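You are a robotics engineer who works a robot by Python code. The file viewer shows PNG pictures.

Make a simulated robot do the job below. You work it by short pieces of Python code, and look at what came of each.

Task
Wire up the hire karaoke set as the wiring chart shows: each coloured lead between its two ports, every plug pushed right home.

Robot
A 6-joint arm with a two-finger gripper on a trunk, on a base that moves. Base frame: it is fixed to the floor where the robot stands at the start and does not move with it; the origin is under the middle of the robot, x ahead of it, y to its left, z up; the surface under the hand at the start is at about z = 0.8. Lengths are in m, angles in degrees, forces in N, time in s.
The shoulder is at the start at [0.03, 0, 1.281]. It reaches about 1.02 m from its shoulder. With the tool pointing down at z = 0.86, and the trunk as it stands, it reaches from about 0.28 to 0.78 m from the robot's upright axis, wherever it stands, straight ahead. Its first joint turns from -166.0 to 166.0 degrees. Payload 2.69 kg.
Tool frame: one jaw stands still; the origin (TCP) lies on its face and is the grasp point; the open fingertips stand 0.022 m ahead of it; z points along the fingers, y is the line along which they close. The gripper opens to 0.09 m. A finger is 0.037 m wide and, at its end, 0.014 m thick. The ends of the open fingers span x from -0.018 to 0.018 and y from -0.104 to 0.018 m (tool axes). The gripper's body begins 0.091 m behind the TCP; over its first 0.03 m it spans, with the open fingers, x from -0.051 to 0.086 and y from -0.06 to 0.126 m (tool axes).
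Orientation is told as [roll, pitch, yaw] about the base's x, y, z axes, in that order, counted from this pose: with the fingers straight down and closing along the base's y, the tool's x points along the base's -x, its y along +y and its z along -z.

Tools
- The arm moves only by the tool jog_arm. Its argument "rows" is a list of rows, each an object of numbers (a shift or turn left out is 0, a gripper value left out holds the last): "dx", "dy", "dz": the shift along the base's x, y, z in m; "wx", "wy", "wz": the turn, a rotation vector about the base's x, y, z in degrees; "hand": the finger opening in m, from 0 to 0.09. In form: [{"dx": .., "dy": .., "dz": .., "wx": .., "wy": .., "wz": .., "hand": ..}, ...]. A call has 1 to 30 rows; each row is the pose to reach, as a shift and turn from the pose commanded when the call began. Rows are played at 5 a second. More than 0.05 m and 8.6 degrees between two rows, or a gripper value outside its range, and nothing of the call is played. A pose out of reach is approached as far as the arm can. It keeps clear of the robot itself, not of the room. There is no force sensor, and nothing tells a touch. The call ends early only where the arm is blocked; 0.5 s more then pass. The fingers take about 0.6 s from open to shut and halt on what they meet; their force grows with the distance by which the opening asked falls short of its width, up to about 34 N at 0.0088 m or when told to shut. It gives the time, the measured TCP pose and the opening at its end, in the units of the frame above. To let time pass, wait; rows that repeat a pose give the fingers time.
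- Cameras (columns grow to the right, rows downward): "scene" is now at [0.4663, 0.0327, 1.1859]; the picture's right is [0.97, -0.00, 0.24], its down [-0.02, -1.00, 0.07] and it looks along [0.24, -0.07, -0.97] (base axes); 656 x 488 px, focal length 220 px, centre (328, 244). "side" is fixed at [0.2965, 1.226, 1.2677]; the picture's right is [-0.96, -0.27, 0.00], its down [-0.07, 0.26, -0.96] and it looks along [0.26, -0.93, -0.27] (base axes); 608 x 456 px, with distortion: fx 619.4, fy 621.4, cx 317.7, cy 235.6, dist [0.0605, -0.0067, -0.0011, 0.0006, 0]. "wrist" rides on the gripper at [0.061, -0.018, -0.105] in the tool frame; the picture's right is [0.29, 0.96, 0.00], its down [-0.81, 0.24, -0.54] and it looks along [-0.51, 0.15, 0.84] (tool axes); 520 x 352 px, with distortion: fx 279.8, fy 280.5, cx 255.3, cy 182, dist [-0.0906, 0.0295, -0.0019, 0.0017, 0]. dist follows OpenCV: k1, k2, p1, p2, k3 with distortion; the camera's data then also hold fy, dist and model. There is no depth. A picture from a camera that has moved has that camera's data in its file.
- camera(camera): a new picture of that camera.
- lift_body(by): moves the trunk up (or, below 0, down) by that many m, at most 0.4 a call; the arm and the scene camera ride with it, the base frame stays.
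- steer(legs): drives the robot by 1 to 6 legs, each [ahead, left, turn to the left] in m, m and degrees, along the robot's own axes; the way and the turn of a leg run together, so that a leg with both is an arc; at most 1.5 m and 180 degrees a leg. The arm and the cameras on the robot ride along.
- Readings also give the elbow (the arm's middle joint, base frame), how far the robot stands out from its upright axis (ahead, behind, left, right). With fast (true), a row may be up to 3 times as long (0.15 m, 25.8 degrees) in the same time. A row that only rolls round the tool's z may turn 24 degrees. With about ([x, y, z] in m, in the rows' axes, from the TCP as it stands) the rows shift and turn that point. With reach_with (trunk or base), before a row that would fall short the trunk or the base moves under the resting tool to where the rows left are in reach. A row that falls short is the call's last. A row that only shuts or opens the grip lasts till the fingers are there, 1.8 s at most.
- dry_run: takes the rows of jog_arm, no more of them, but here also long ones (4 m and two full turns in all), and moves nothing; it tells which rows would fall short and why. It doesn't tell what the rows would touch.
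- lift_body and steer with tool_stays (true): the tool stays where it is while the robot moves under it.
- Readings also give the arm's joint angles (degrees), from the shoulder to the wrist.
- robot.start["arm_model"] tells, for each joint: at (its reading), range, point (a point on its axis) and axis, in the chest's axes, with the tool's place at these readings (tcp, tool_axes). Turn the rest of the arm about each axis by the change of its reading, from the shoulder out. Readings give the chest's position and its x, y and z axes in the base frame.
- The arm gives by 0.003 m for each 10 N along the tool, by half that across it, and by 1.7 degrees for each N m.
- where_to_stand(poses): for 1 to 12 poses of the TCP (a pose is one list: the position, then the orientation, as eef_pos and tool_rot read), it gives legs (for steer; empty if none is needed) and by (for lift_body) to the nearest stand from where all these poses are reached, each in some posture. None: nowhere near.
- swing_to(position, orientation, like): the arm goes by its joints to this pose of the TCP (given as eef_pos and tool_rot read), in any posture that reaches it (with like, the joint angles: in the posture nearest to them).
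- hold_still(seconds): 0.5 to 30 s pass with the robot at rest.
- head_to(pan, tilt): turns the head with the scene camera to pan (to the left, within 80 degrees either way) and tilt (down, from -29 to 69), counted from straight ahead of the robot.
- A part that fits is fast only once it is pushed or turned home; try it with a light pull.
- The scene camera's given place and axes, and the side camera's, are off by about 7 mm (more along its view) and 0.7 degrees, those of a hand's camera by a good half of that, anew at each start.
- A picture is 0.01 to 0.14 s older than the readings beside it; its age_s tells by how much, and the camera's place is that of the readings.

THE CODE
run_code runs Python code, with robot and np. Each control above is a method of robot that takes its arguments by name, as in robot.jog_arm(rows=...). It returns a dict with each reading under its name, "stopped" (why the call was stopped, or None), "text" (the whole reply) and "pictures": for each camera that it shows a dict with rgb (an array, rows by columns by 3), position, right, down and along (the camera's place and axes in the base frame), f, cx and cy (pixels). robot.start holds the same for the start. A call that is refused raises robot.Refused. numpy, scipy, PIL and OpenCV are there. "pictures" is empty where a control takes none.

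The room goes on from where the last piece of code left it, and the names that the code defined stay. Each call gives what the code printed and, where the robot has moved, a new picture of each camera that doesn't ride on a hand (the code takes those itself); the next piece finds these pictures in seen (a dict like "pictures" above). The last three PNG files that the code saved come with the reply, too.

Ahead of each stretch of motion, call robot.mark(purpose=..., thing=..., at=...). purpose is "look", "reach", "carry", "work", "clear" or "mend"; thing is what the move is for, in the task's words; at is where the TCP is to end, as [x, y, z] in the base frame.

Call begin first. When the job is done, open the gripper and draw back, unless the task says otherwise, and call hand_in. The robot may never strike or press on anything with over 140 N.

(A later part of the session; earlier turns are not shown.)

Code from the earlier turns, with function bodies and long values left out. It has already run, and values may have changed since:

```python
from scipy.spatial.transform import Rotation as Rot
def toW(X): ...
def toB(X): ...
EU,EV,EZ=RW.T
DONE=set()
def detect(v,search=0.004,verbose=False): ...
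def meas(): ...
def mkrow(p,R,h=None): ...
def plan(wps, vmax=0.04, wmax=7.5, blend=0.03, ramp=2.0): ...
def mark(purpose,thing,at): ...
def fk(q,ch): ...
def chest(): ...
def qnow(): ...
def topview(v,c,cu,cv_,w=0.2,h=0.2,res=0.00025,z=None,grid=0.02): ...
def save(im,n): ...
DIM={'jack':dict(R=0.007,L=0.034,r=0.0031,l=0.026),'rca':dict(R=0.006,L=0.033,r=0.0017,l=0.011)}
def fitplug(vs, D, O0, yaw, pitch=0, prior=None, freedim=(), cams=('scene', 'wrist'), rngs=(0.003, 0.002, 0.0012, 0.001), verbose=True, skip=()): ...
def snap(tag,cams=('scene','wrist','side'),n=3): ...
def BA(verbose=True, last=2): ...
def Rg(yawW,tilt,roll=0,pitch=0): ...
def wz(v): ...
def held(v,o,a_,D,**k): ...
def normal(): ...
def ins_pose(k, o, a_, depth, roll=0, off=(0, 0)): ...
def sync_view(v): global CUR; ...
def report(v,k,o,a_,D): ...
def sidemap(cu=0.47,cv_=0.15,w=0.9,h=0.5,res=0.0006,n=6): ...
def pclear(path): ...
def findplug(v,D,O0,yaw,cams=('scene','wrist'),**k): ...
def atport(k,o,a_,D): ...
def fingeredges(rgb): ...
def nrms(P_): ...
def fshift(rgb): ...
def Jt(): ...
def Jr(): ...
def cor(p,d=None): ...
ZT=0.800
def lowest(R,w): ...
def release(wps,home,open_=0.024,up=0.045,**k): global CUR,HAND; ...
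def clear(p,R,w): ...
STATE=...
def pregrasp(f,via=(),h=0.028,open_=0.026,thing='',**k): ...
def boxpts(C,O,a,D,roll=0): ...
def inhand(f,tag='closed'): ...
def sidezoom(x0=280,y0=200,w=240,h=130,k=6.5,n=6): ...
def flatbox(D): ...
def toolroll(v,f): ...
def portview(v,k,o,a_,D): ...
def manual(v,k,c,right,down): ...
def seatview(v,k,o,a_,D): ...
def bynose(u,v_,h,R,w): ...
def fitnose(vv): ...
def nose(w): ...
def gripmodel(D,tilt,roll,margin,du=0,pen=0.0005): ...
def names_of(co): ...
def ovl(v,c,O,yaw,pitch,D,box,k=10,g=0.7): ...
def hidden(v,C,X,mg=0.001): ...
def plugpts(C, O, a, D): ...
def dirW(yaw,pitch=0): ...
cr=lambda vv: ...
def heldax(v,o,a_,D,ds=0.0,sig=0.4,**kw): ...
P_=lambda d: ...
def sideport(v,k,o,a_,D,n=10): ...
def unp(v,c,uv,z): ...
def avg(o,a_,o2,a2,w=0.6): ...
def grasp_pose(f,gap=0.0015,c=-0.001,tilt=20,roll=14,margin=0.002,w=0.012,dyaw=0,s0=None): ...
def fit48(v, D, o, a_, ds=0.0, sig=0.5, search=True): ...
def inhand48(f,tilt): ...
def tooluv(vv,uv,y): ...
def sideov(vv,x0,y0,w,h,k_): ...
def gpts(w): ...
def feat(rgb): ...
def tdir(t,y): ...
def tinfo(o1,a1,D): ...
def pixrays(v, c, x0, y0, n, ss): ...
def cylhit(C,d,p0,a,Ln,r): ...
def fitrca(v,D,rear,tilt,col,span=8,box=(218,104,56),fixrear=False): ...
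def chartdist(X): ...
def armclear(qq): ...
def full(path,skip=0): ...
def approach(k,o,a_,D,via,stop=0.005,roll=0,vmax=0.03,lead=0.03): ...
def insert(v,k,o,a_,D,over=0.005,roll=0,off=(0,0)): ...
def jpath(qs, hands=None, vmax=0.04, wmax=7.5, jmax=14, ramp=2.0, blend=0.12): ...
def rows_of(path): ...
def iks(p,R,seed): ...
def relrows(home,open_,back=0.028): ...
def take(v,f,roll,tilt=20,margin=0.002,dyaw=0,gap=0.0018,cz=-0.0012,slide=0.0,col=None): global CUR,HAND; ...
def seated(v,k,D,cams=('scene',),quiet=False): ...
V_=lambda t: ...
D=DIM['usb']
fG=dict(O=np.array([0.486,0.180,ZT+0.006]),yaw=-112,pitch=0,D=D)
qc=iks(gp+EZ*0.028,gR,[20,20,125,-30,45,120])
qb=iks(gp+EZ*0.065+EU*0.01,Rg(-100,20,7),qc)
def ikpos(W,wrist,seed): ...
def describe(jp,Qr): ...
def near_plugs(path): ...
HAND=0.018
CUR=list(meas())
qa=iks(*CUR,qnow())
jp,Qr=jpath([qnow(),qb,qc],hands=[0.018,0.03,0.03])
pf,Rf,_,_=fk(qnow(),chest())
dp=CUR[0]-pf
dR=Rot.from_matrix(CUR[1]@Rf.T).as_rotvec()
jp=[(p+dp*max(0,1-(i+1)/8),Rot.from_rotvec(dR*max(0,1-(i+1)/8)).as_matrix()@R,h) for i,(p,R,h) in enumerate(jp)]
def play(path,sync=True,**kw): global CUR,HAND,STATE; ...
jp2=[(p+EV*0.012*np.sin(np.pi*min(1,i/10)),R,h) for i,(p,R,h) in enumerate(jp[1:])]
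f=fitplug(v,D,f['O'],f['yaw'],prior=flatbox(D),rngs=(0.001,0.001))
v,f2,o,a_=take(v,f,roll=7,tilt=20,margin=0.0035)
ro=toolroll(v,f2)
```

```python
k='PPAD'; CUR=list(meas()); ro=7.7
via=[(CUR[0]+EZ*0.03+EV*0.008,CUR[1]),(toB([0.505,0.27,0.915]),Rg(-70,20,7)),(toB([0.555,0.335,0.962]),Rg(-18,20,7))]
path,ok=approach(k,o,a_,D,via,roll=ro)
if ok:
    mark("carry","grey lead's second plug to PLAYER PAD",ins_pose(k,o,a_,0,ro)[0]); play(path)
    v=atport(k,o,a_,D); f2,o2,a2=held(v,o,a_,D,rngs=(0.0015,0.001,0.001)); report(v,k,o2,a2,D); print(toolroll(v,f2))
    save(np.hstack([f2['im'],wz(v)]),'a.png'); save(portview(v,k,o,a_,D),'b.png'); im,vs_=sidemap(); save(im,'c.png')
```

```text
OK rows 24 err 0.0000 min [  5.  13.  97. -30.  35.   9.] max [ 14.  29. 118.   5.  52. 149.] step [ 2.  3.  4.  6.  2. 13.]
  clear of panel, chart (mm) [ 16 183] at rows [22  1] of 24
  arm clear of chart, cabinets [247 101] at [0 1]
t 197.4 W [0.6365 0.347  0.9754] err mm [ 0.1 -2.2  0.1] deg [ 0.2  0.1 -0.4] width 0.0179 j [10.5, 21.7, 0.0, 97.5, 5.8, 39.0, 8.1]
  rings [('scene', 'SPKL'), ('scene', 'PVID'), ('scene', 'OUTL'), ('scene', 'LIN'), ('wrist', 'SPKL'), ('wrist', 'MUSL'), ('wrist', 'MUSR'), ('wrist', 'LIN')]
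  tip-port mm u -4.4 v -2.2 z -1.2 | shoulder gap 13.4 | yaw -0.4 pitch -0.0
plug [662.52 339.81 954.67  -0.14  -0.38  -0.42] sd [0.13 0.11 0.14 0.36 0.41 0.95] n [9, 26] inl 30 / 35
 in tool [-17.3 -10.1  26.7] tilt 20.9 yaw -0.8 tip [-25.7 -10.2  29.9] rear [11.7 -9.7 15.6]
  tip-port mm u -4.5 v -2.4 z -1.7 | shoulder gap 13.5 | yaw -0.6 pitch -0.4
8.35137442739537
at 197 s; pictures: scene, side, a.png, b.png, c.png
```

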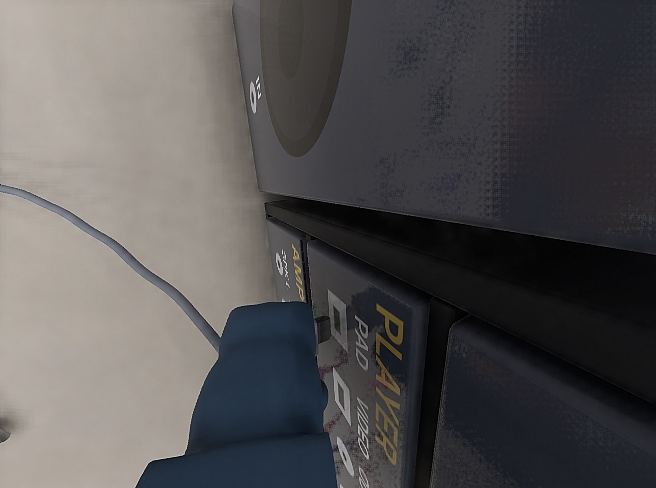

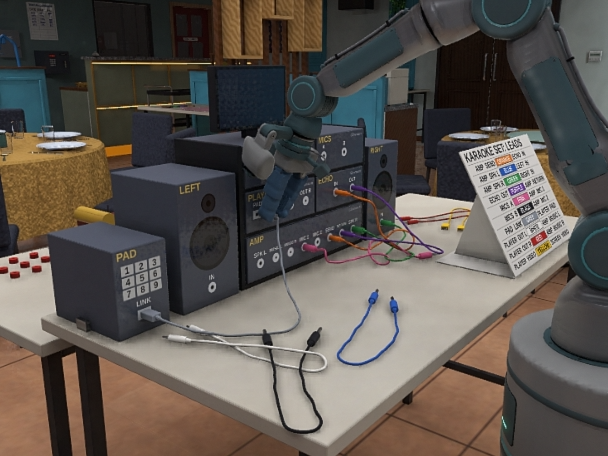

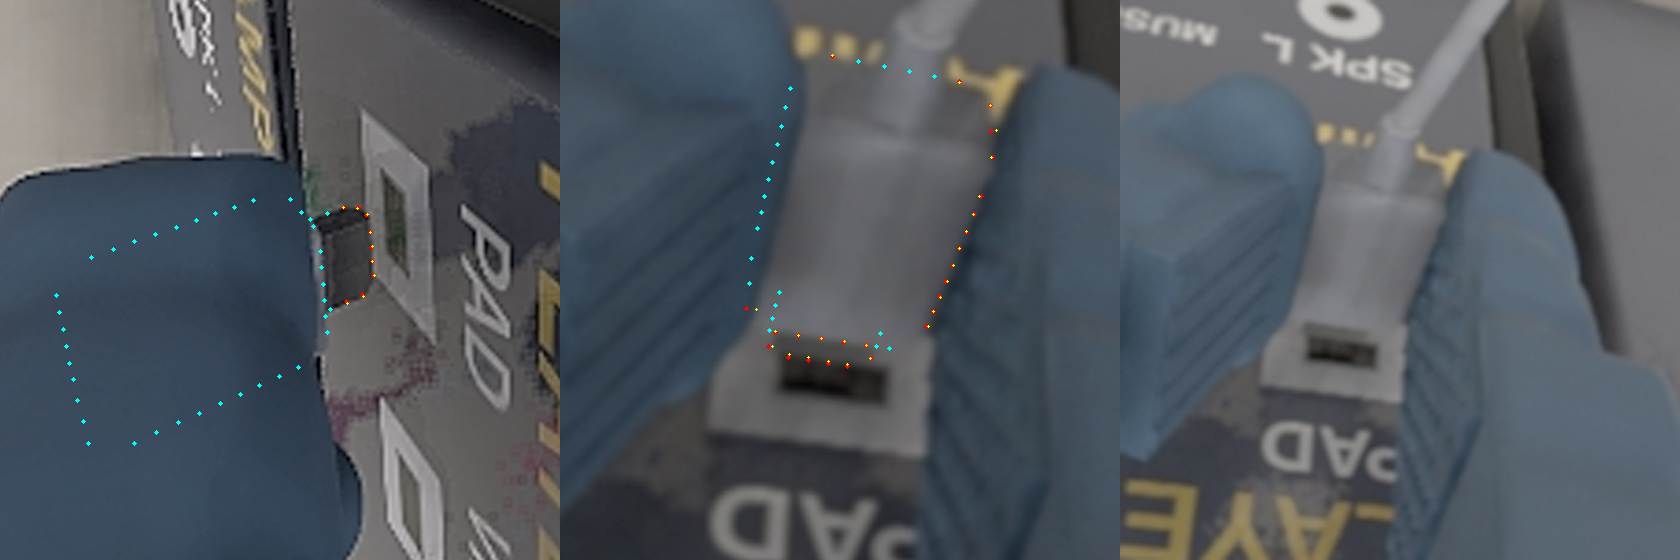

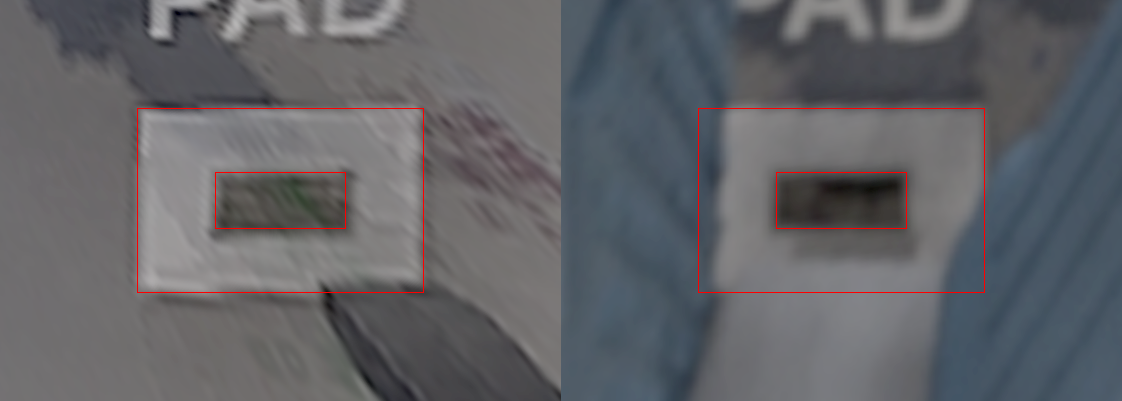

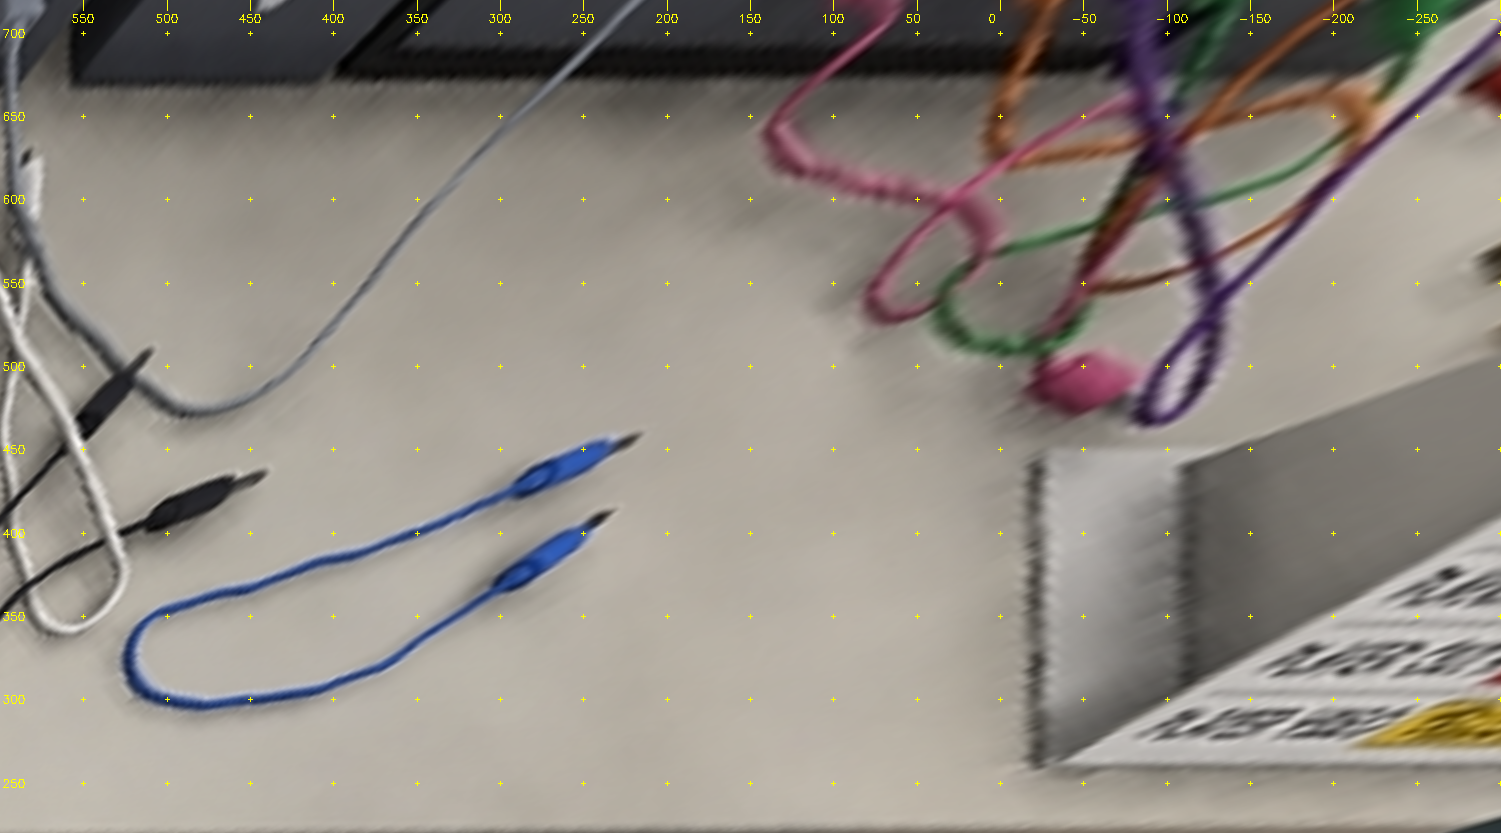

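```python
o,a_=avg(o,a_,o2,a2,0.6); ro=8.0
def lineup(v,k,o,a_,D,roll,gap=0.0016):
    sync_view(v); P_=lambda d:ins_pose(k,o,a_,d,roll)[0]; R=ins_pose(k,o,a_,0,roll)[1]
    play([(P_(D['l']+gap+0.0012),R,HAND),(P_(D['l']+gap),R,HAND)],sync=False)
    v=snap('lu'+k); detect(v,0.002); v['obs']={kk:oo for kk,oo in v['obs'].items() if kk[1]!=k}; BA(False); return v,report(v,k,o,a_,D)
def push(v,k,o,a_,D,roll,over=0.005,off=(0,0)):
    sync_view(v); L=D['l']; P_=lambda d:ins_pose(k,o,a_,d,roll,off)[0]; R=ins_pose(k,o,a_,0,roll)[1]
    ds=[L+0.0008,L-0.001,L-0.0035]; d=ds[-1]
    while d>0.004: d-=0.004; ds.append(d)
    ds+=[(d-over)/2,-over,-over]; play([(P_(d),R,HAND) for d in ds],sync=False)
    v=snap('in'+k); detect(v,0.002); v['obs']={kk:oo for kk,oo in v['obs'].items() if kk[1]!=k}; BA(False); d=report(v,k,o,a_,D)
    return v,d,(P_(0.0),R)
mark("work","grey plug into PLAYER PAD",ins_pose(k,o,a_,0,ro)[0])
v,d=lineup(v,k,o,a_,D,ro); save(portview(v,k,o,a_,D),'b.png')
if max(abs(d[1]),abs(d[2]))<1.2:
    v,d,HOME=push(v,k,o,a_,D,ro); print(clear(v['pos']+v['e'][:3],v['R'],0.018)); save(seatview(v,k,o,a_,D),'a.png')
```

```text
t 198.1 W [0.6388 0.3496 0.9758] err mm [-1.   0.4  0.3] deg [-0.1 -0.   0.1] width 0.0179 j [10.3, 21.9, 0.0, 97.2, 5.8, 38.8, 7.8]
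  tip-port mm u -1.7 v 0.6 z -0.2 | shoulder gap 10.7 | yaw 0.0 pitch 0.2
t 199.5 W [0.6502 0.3511 0.9757] err mm [-5.1  1.8  0.2] deg [-0.1  0.6  0.1] width 0.0179 j [10.7, 23.8, 0.0, 94.0, 5.9, 40.8, 7.6]
  tip-port mm u 8.6 v 0.8 z 0.4 | shoulder gap 0.4 | yaw -0.0 pitch -0.5
(2, 294)
at 200 s; pictures: scene, side, b.png, a.png
```

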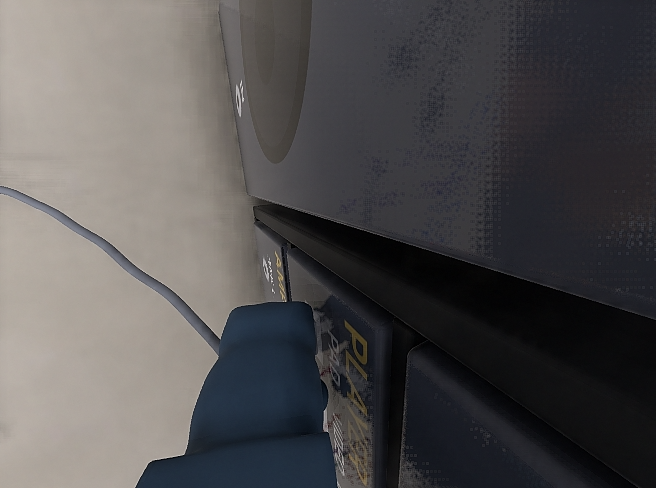

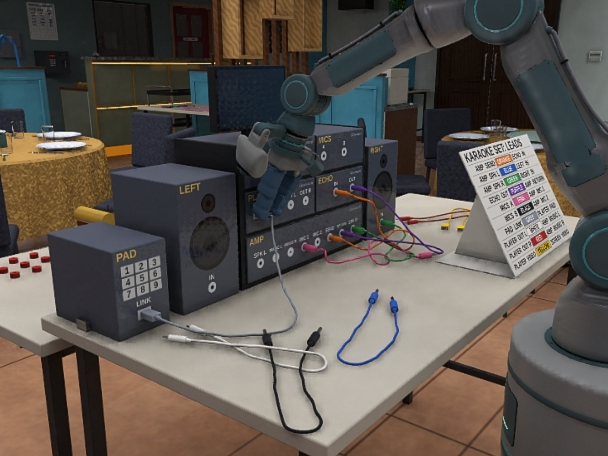

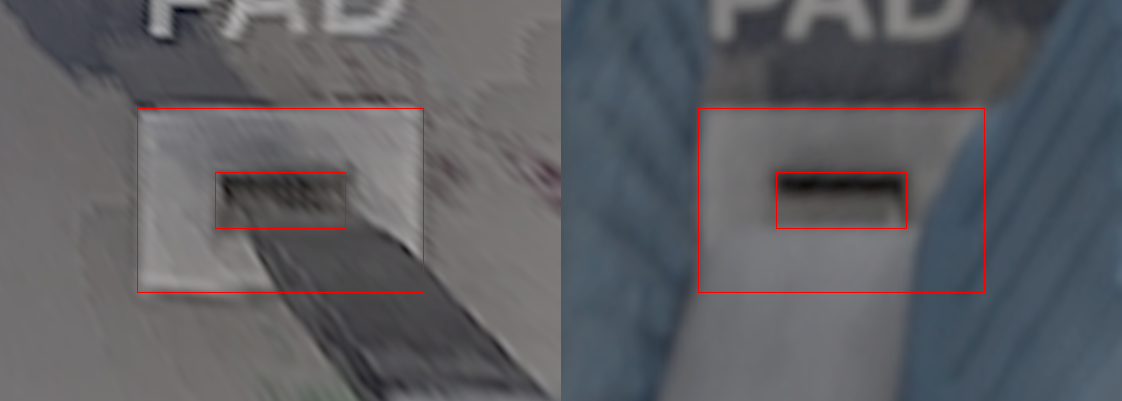

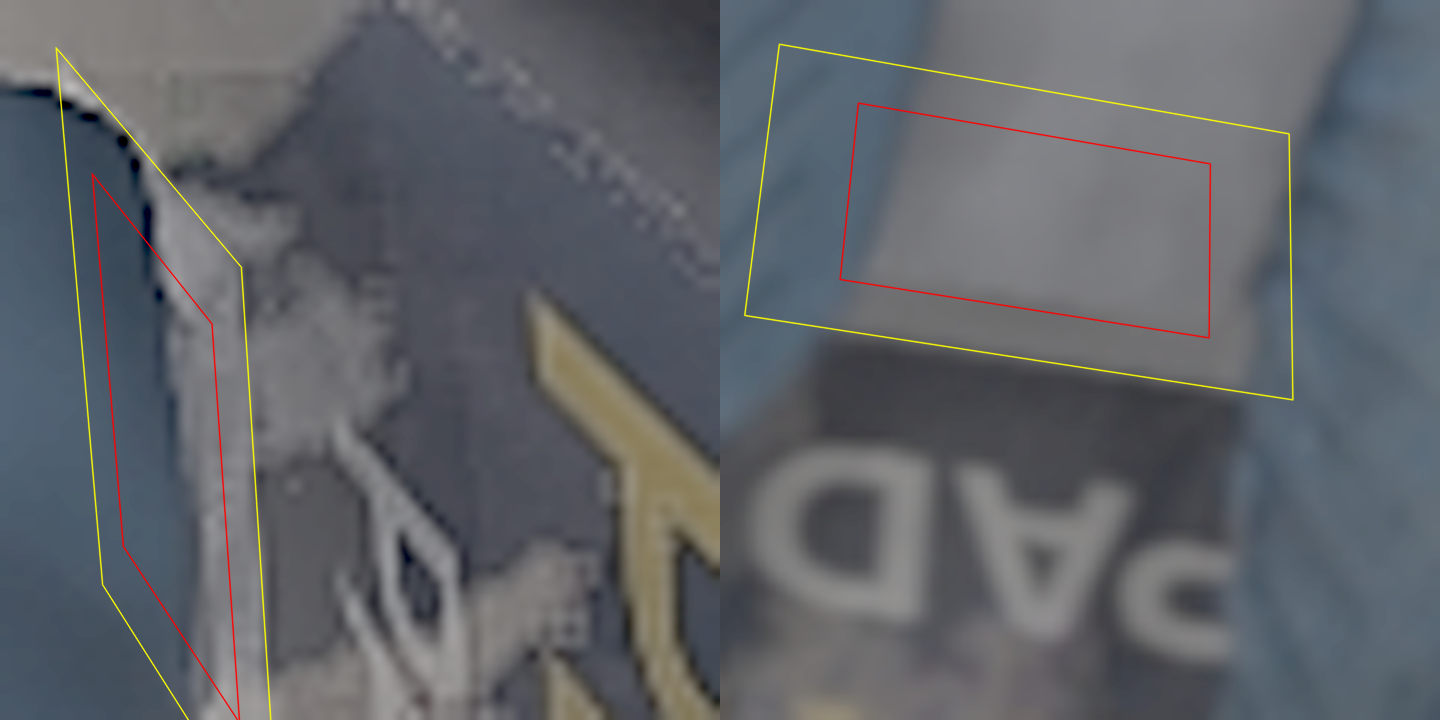

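```python
DONE.add('PPAD'); D=DIM['jack']
def relrows20(home,open_,up=0.04):
    p0,Rr=home; y=Rr[:,1]; z=Rr[:,2]; n=normal(); p1=p0+y*0.002-n*0.002; dd=-z*up-n*0.008
    return [(p0-n*0.0005,Rr,HAND),(p0-n*0.0005,Rr,open_),(p1,Rr,open_),(p1+dd*0.3,Rr,open_),(p1+dd,Rr,open_)]
def goto_next(pre,wps,done,thing,at,**kw):
    global CUR,HAND
    c0,h0=list(CUR),HAND; CUR=[pre[-1][0],pre[-1][1]]; HAND=pre[-1][2]
    rest=plan(wps,vmax=0.037,blend=0.018,ramp=1.5,**kw); CUR,HAND=c0,h0
    ok=full(pre+rest,3); near_plugs(rest)
    if not ok: print('NOT RUN'); return None
    mark("clear",done,pre[-1][0]); play(pre[:3],sync=False); mark("reach",thing,at); play(pre[3:]+rest+[rest[-1]])
    v=snap('pre'); detect(v,0.003); BA(False); return v
fK=dict(O=np.array([0.425,0.466,ZT+0.00725]),yaw=-68,pitch=0,D=D)
gp,gR=grasp_pose(fK,tilt=20,roll=15,margin=0.002,w=0.024,gap=0.002)
v=goto_next(relrows20(HOME,0.028),[(toB([0.55,0.39,1.005]),Rg(-15,20,9)),(toB([0.45,0.475,0.93]),Rg(-52,20,13),0.024),(gp+EZ*0.055,gR),(gp+EZ*0.028,gR)],"grey plug in PLAYER PAD","black lead's first plug",gp)
if v is not None:
    f=findplug(v,D,fK['O'],-68,lat=0.006,ax=0.008,dyaw=12); save(np.hstack([f['im'],wz(v)]),'a.png')
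    save(np.hstack([topview(v,'scene',0.44,0.52,0.2,0.2,0.00025),topview(v,'wrist',0.44,0.52,0.2,0.2,0.00025)]),'b.png'); save(sidezoom(130,280,230,170,6),'c.png')
```

```text
OK rows 17 err 0.0000 min [-25.  11.  94. -39.  38.   7.] max [ 11.  24. 119.   6.  43. 149.] step [ 4.  3.  5.  6.  2. 16.]
  clear of panel, chart (mm) [ 10 289] at rows [0 1] of 14
  arm clear of chart, cabinets [318  93] at [1 1]
  plugs {'PPAD': 36}
t 200.8 W [0.6481 0.3524 0.977 ] err mm [-0.2  1.2  1.2] deg [-0.2 -0.1 -0.1] width 0.028 j [10.4, 23.0, 0.0, 95.2, 5.7, 39.7, 7.9]
t 204.7 W [0.4168 0.4894 0.8598] err mm [-0.9 -1.4  1.5] deg [-0.2 -0.1  0.2] width 0.0235 j [-25.7, 21.3, 0.0, 120.2, -39.6, 40.9, 148.9]
plug [420.03 476.24 807.15 -68.66   0.14   0.  ] sd [0.04 0.08 0.08 0.09 0.19 0.01] n [31, 64] inl 88 / 95
at 205 s; pictures: scene, side, a.png, b.png, c.png
```

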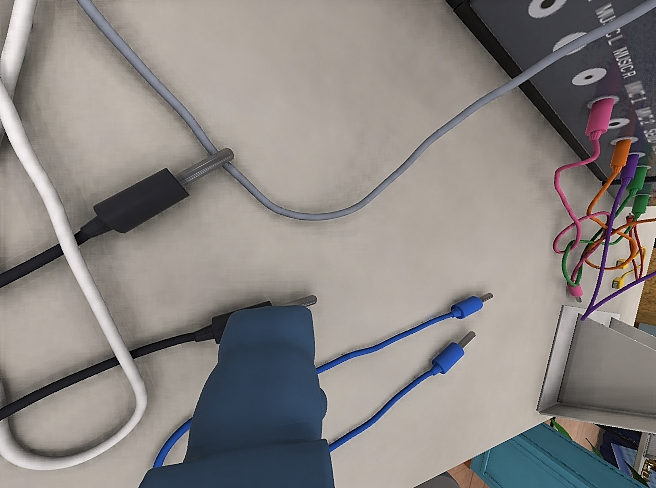

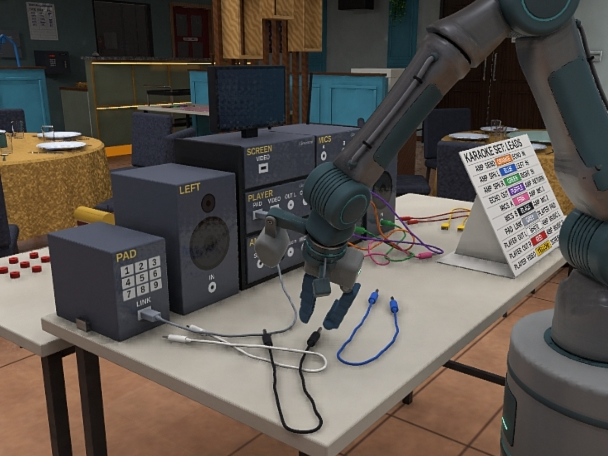

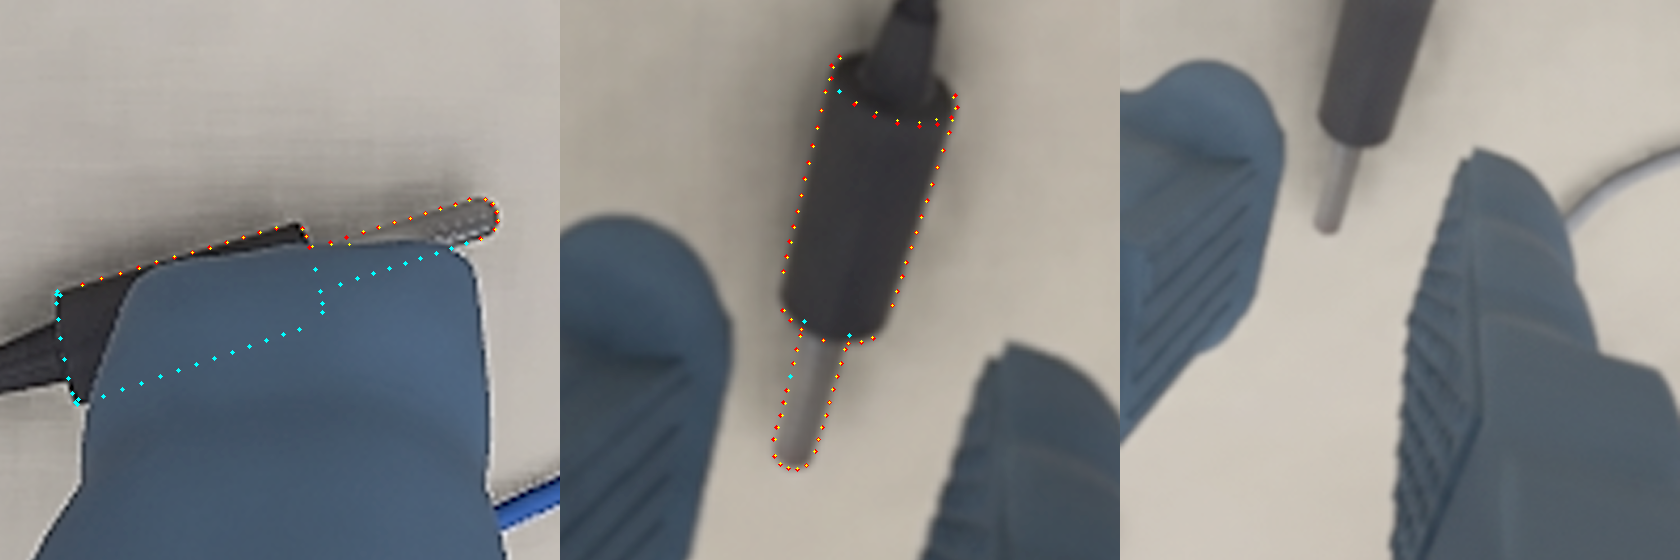

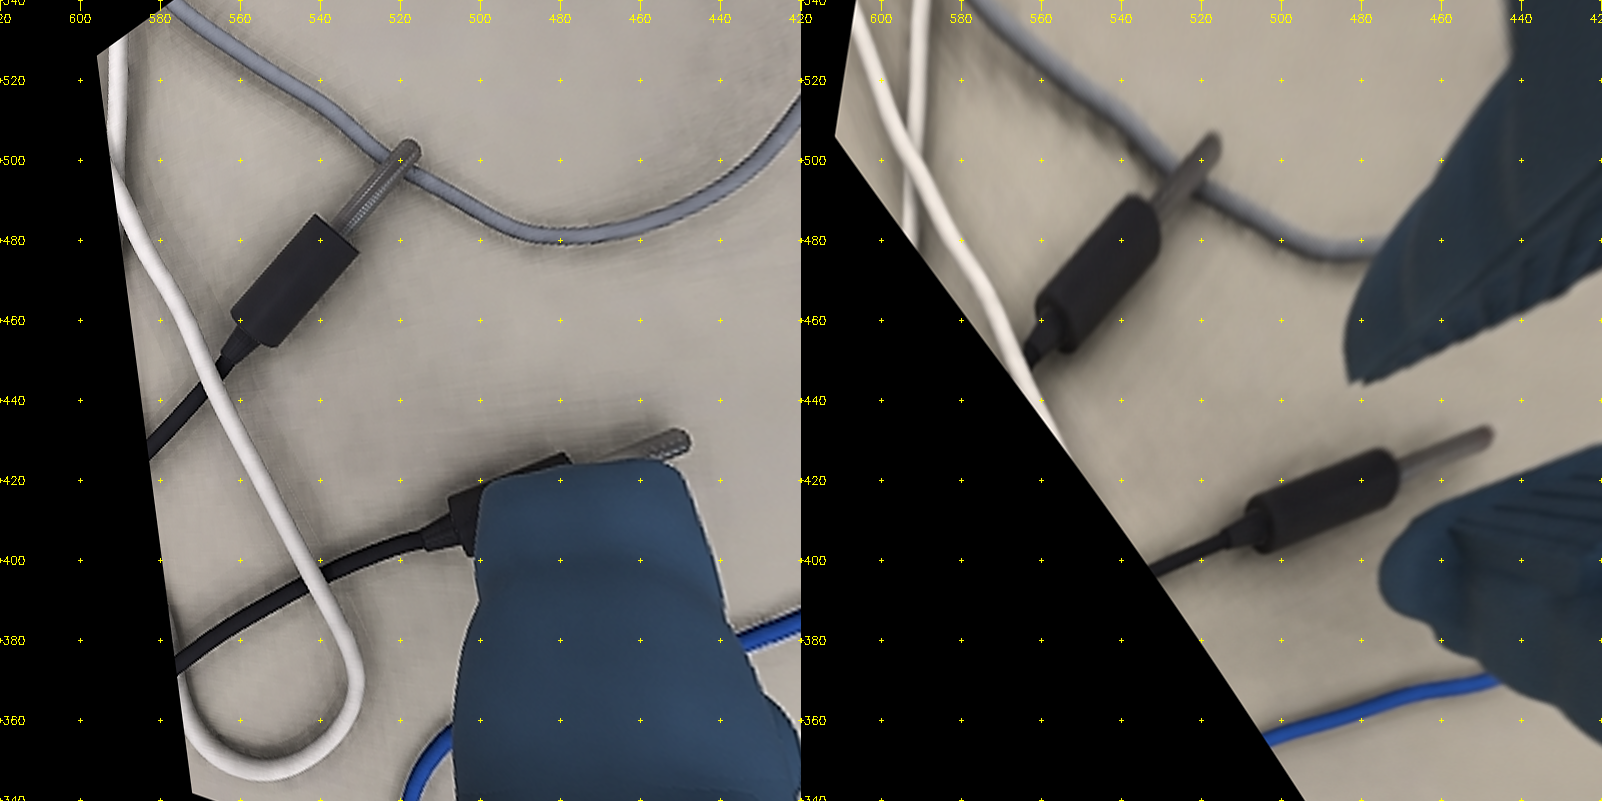

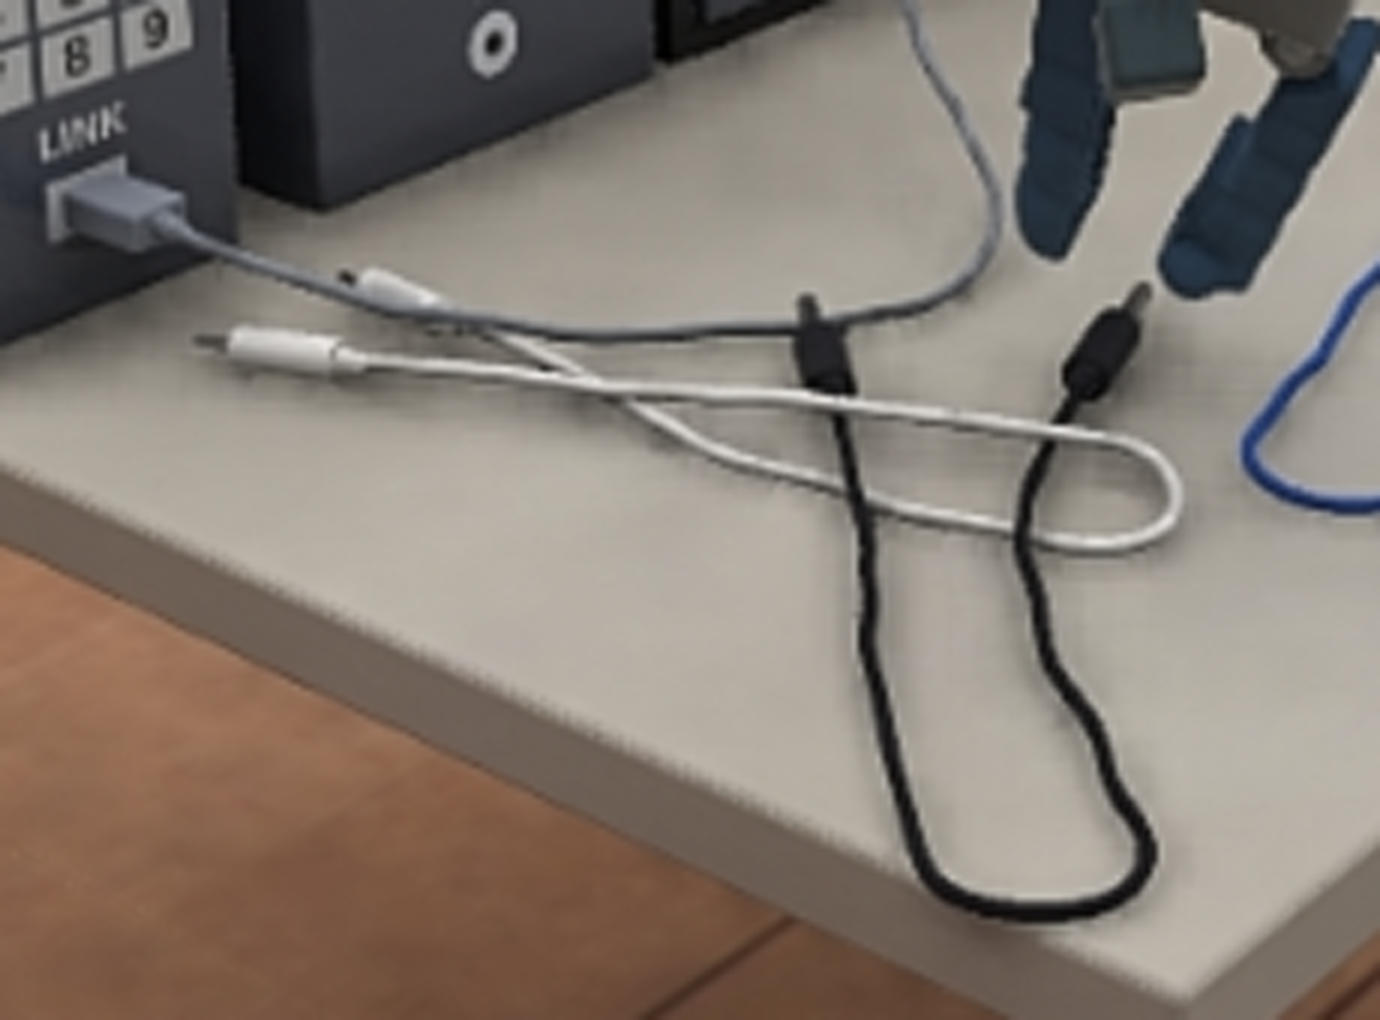

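```python
v,f2,o,a_=take(v,f,roll=15,tilt=20,margin=0.002)
im0=np.hstack([f2['im'],wz(v)]); save(im0,'b.png')
k='MIC2'; ro=-10
if 0.009<STATE['width']<0.0125 and abs(o[1]+0.007)<0.002:
    CUR=list(meas())
    via=[(CUR[0]+EZ*0.022-EV*0.012,CUR[1]),(toB([0.435,0.38,0.862]),Rg(-50,20,10)),(toB([0.485,0.24,0.868]),Rg(-22,20,0)),(toB([0.545,0.155,0.872]),Rg(-4,20,-8))]
    path,ok=approach(k,o,a_,D,via,roll=ro); near_plugs(path+[(*ins_pose(k,o,a_,0,ro),0.022)])
    if ok:
        mark("carry","black lead's first plug to AMP MIC 2",ins_pose(k,o,a_,0,ro)[0]); play(path)
        v=atport(k,o,a_,D); f2,o2,a2=held(v,o,a_,D,rngs=(0.0015,0.001,0.001)); report(v,k,o2,a2,D)
        save(np.hstack([f2['im'],wz(v)]),'a.png'); im,vs_=sidemap(0.47,0.28); save(im,'c.png')
```

```text
clear of panel, chart (mm) [159 485] at rows [0 0] of 4
t 206.0 W [0.4132 0.5016 0.83  ] err mm [ 0.4  0.6 -0.9] deg [ 0.1 -0.1  0.4] width 0.0197 j [-27.1, 25.2, 0.0, 120.1, -41.7, 38.5, 153.9]
t 207.9 W [0.4139 0.5009 0.8247] err mm [ 0.9 -0.2  0.6] deg [-0.2  0.4 -0.2] width 0.0106 j [-27.1, 26.0, 0.0, 119.6, -41.4, 38.6, 154.0]
plug [419.11 474.99 807.61 -71.78  -0.44   0.  ] sd [0.05 0.07 0.08 0.15 0.19 0.01] n [30, 40] inl 62 / 70
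 in tool [-19.6  -8.2  24.1] tilt 19.7 yaw -3.0 tip [-47.8  -9.8  34.2] rear [10.1 -6.6 13.5]
OK rows 21 err 0.0000 min [-27.  13. 109. -42.  21.   6.] max [ 25.  27. 132. -17.  39. 154.] step [ 5.  3.  5.  4.  3. 14.]
  clear of panel, chart (mm) [ 39 134] at rows [19 14] of 21
  arm clear of chart, cabinets [173  88] at [15 20]
  plugs {'SEND': 11, 'EIN': 33, 'MIC1': 20}
t 213.0 W [0.6137 0.1483 0.8612] err mm [-1.8  1.8 -1.1] deg [ 0.3  0.5 -0.3] width 0.0106 j [25.2, 26.6, 0.0, 109.4, -16.4, 24.7, 5.3]
  rings [('scene', 'MUSR'), ('scene', 'MIC2'), ('wrist', 'SPKL'), ('wrist', 'MUSL'), ('wrist', 'MIC2')]
  tip-port mm u -6.2 v 1.3 z -1.2 | shoulder gap 36.2 | yaw -0.2 pitch -0.4
plug [641.31 138.5  846.64  -0.38  -0.18   0.  ] sd [0.09 0.06 0.1  0.15 0.29 0.01] n [29, 33] inl 49 / 62
 in tool [-19.9  -8.4  23.9] tilt 19.6 yaw -3.6 tip [-48.1 -10.3  34. ] rear [ 9.7 -6.4 13.4]
  tip-port mm u -5.9 v 0.9 z -0.8 | shoulder gap 35.9 | yaw -0.8 pitch -0.2
at 213 s; pictures: scene, side, b.png, a.png, c.png
```

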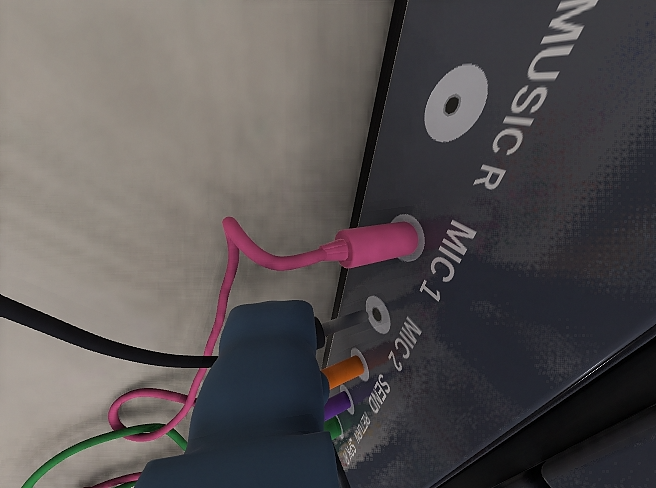

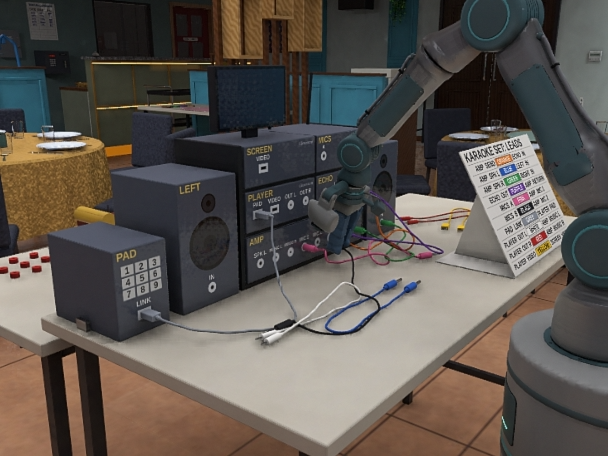

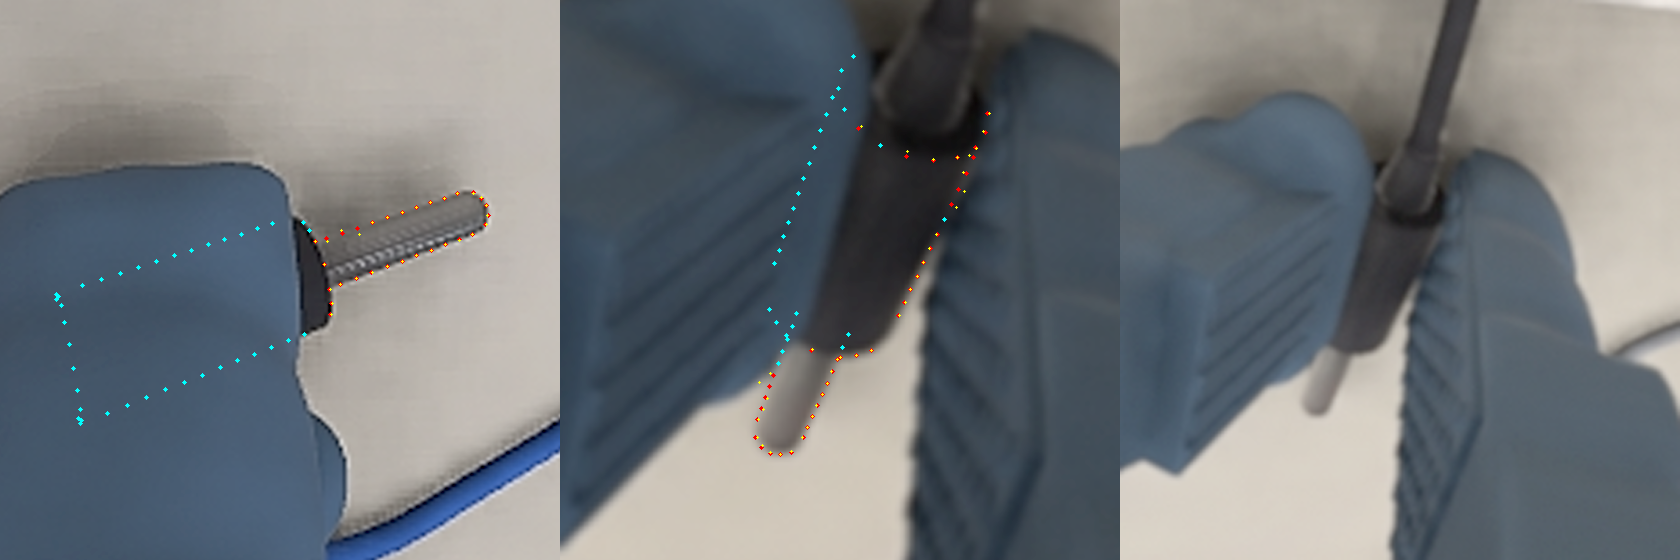

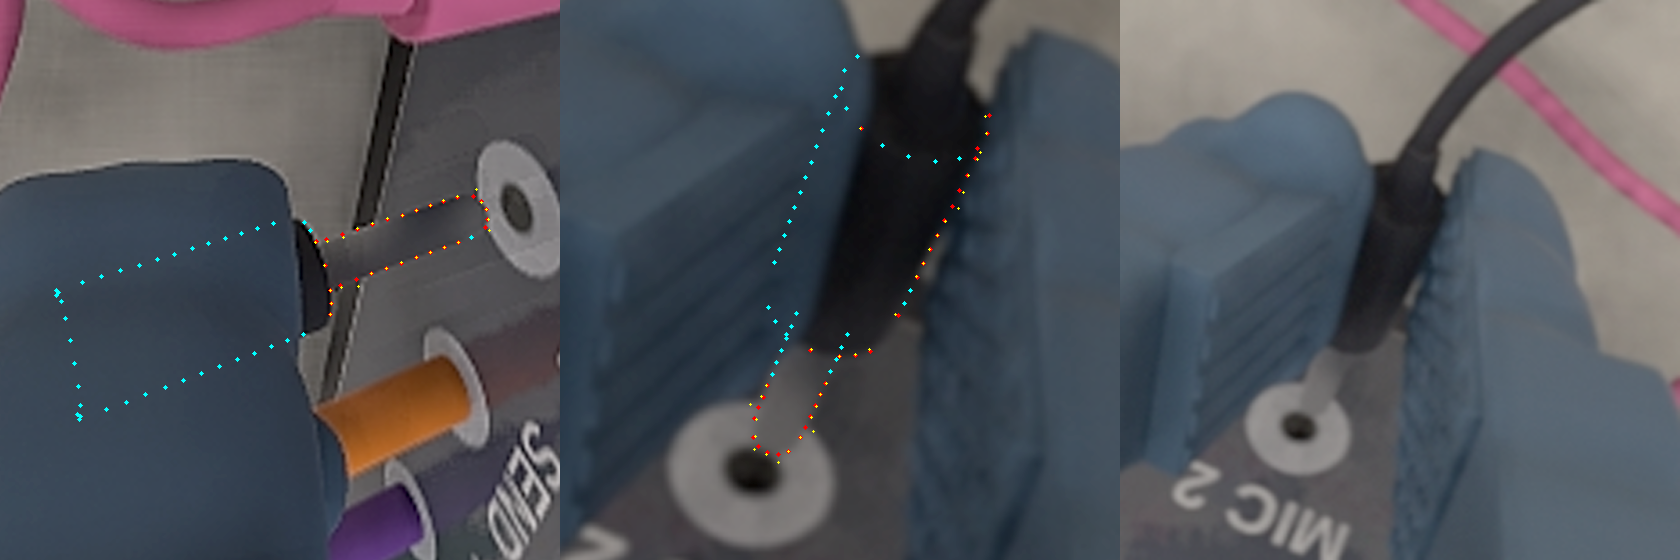

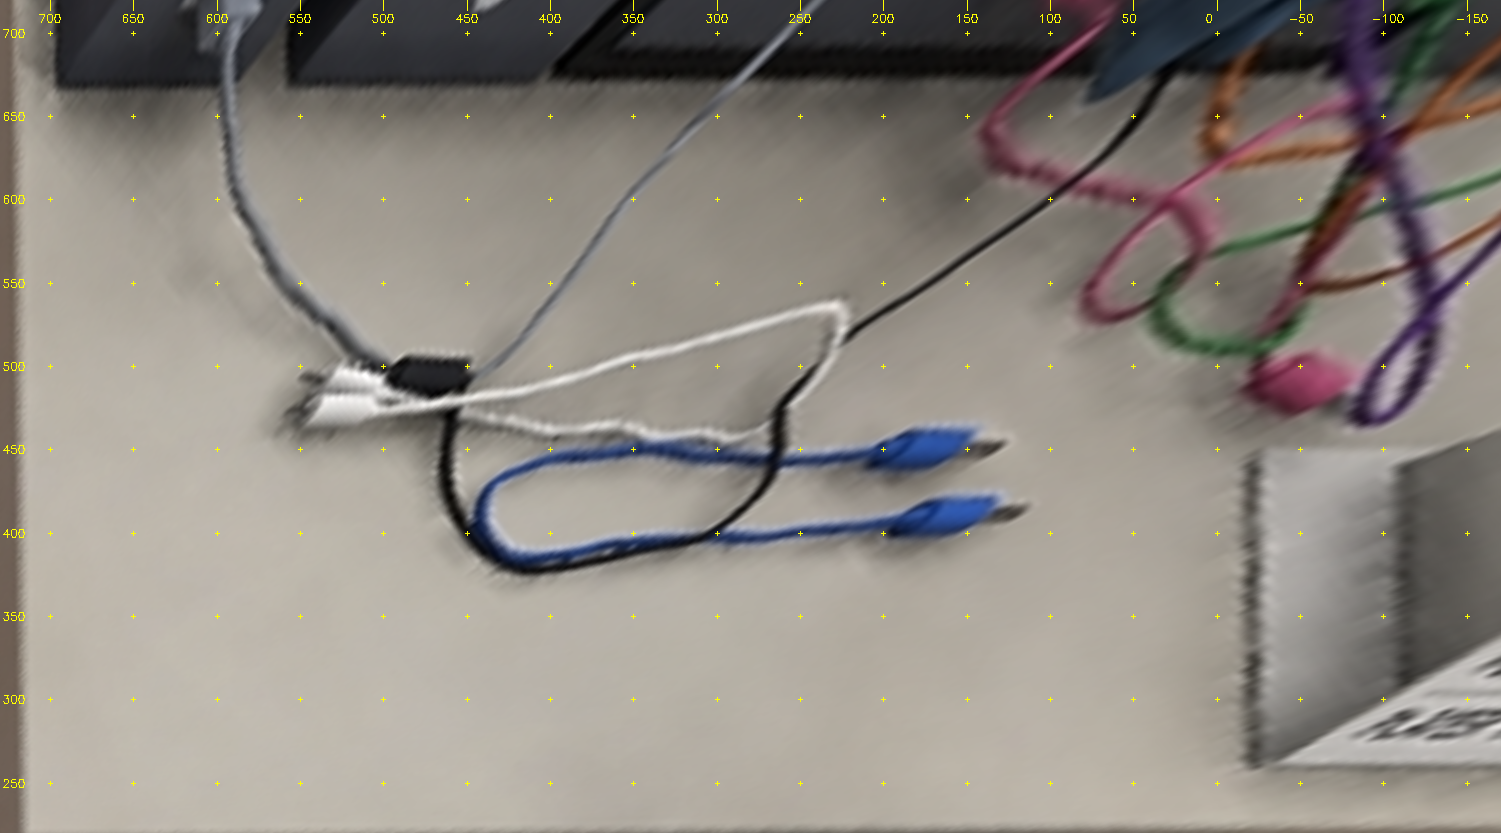

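```python
o,a_=avg(o,a_,o2,a2,0.6)
mark("work","black plug into AMP MIC 2",ins_pose(k,o,a_,0,ro)[0])
v,d,HOME=insert(v,k,o,a_,D,roll=ro)
save(seatview(v,k,o,a_,D),'a.png'); save(sidezoom(245,270,190,85,9,n=10),'b.png'); save(sidezoom(250,305,70,50,22,n=10),'c.png')
```

```text
t 215.4 W [0.6513 0.1457 0.8623] err mm [-4.  -1.   0.1] deg [-0.   0.4 -0.2] width 0.0106 j [25.0, 30.8, 0.0, 101.9, -15.2, 28.0, 3.6]
  tip-port mm u 30.3 v 0.1 z -0.1 | shoulder gap -0.3 | yaw -0.2 pitch -0.3
at 216 s; pictures: scene, side, a.png, b.png, c.png
```

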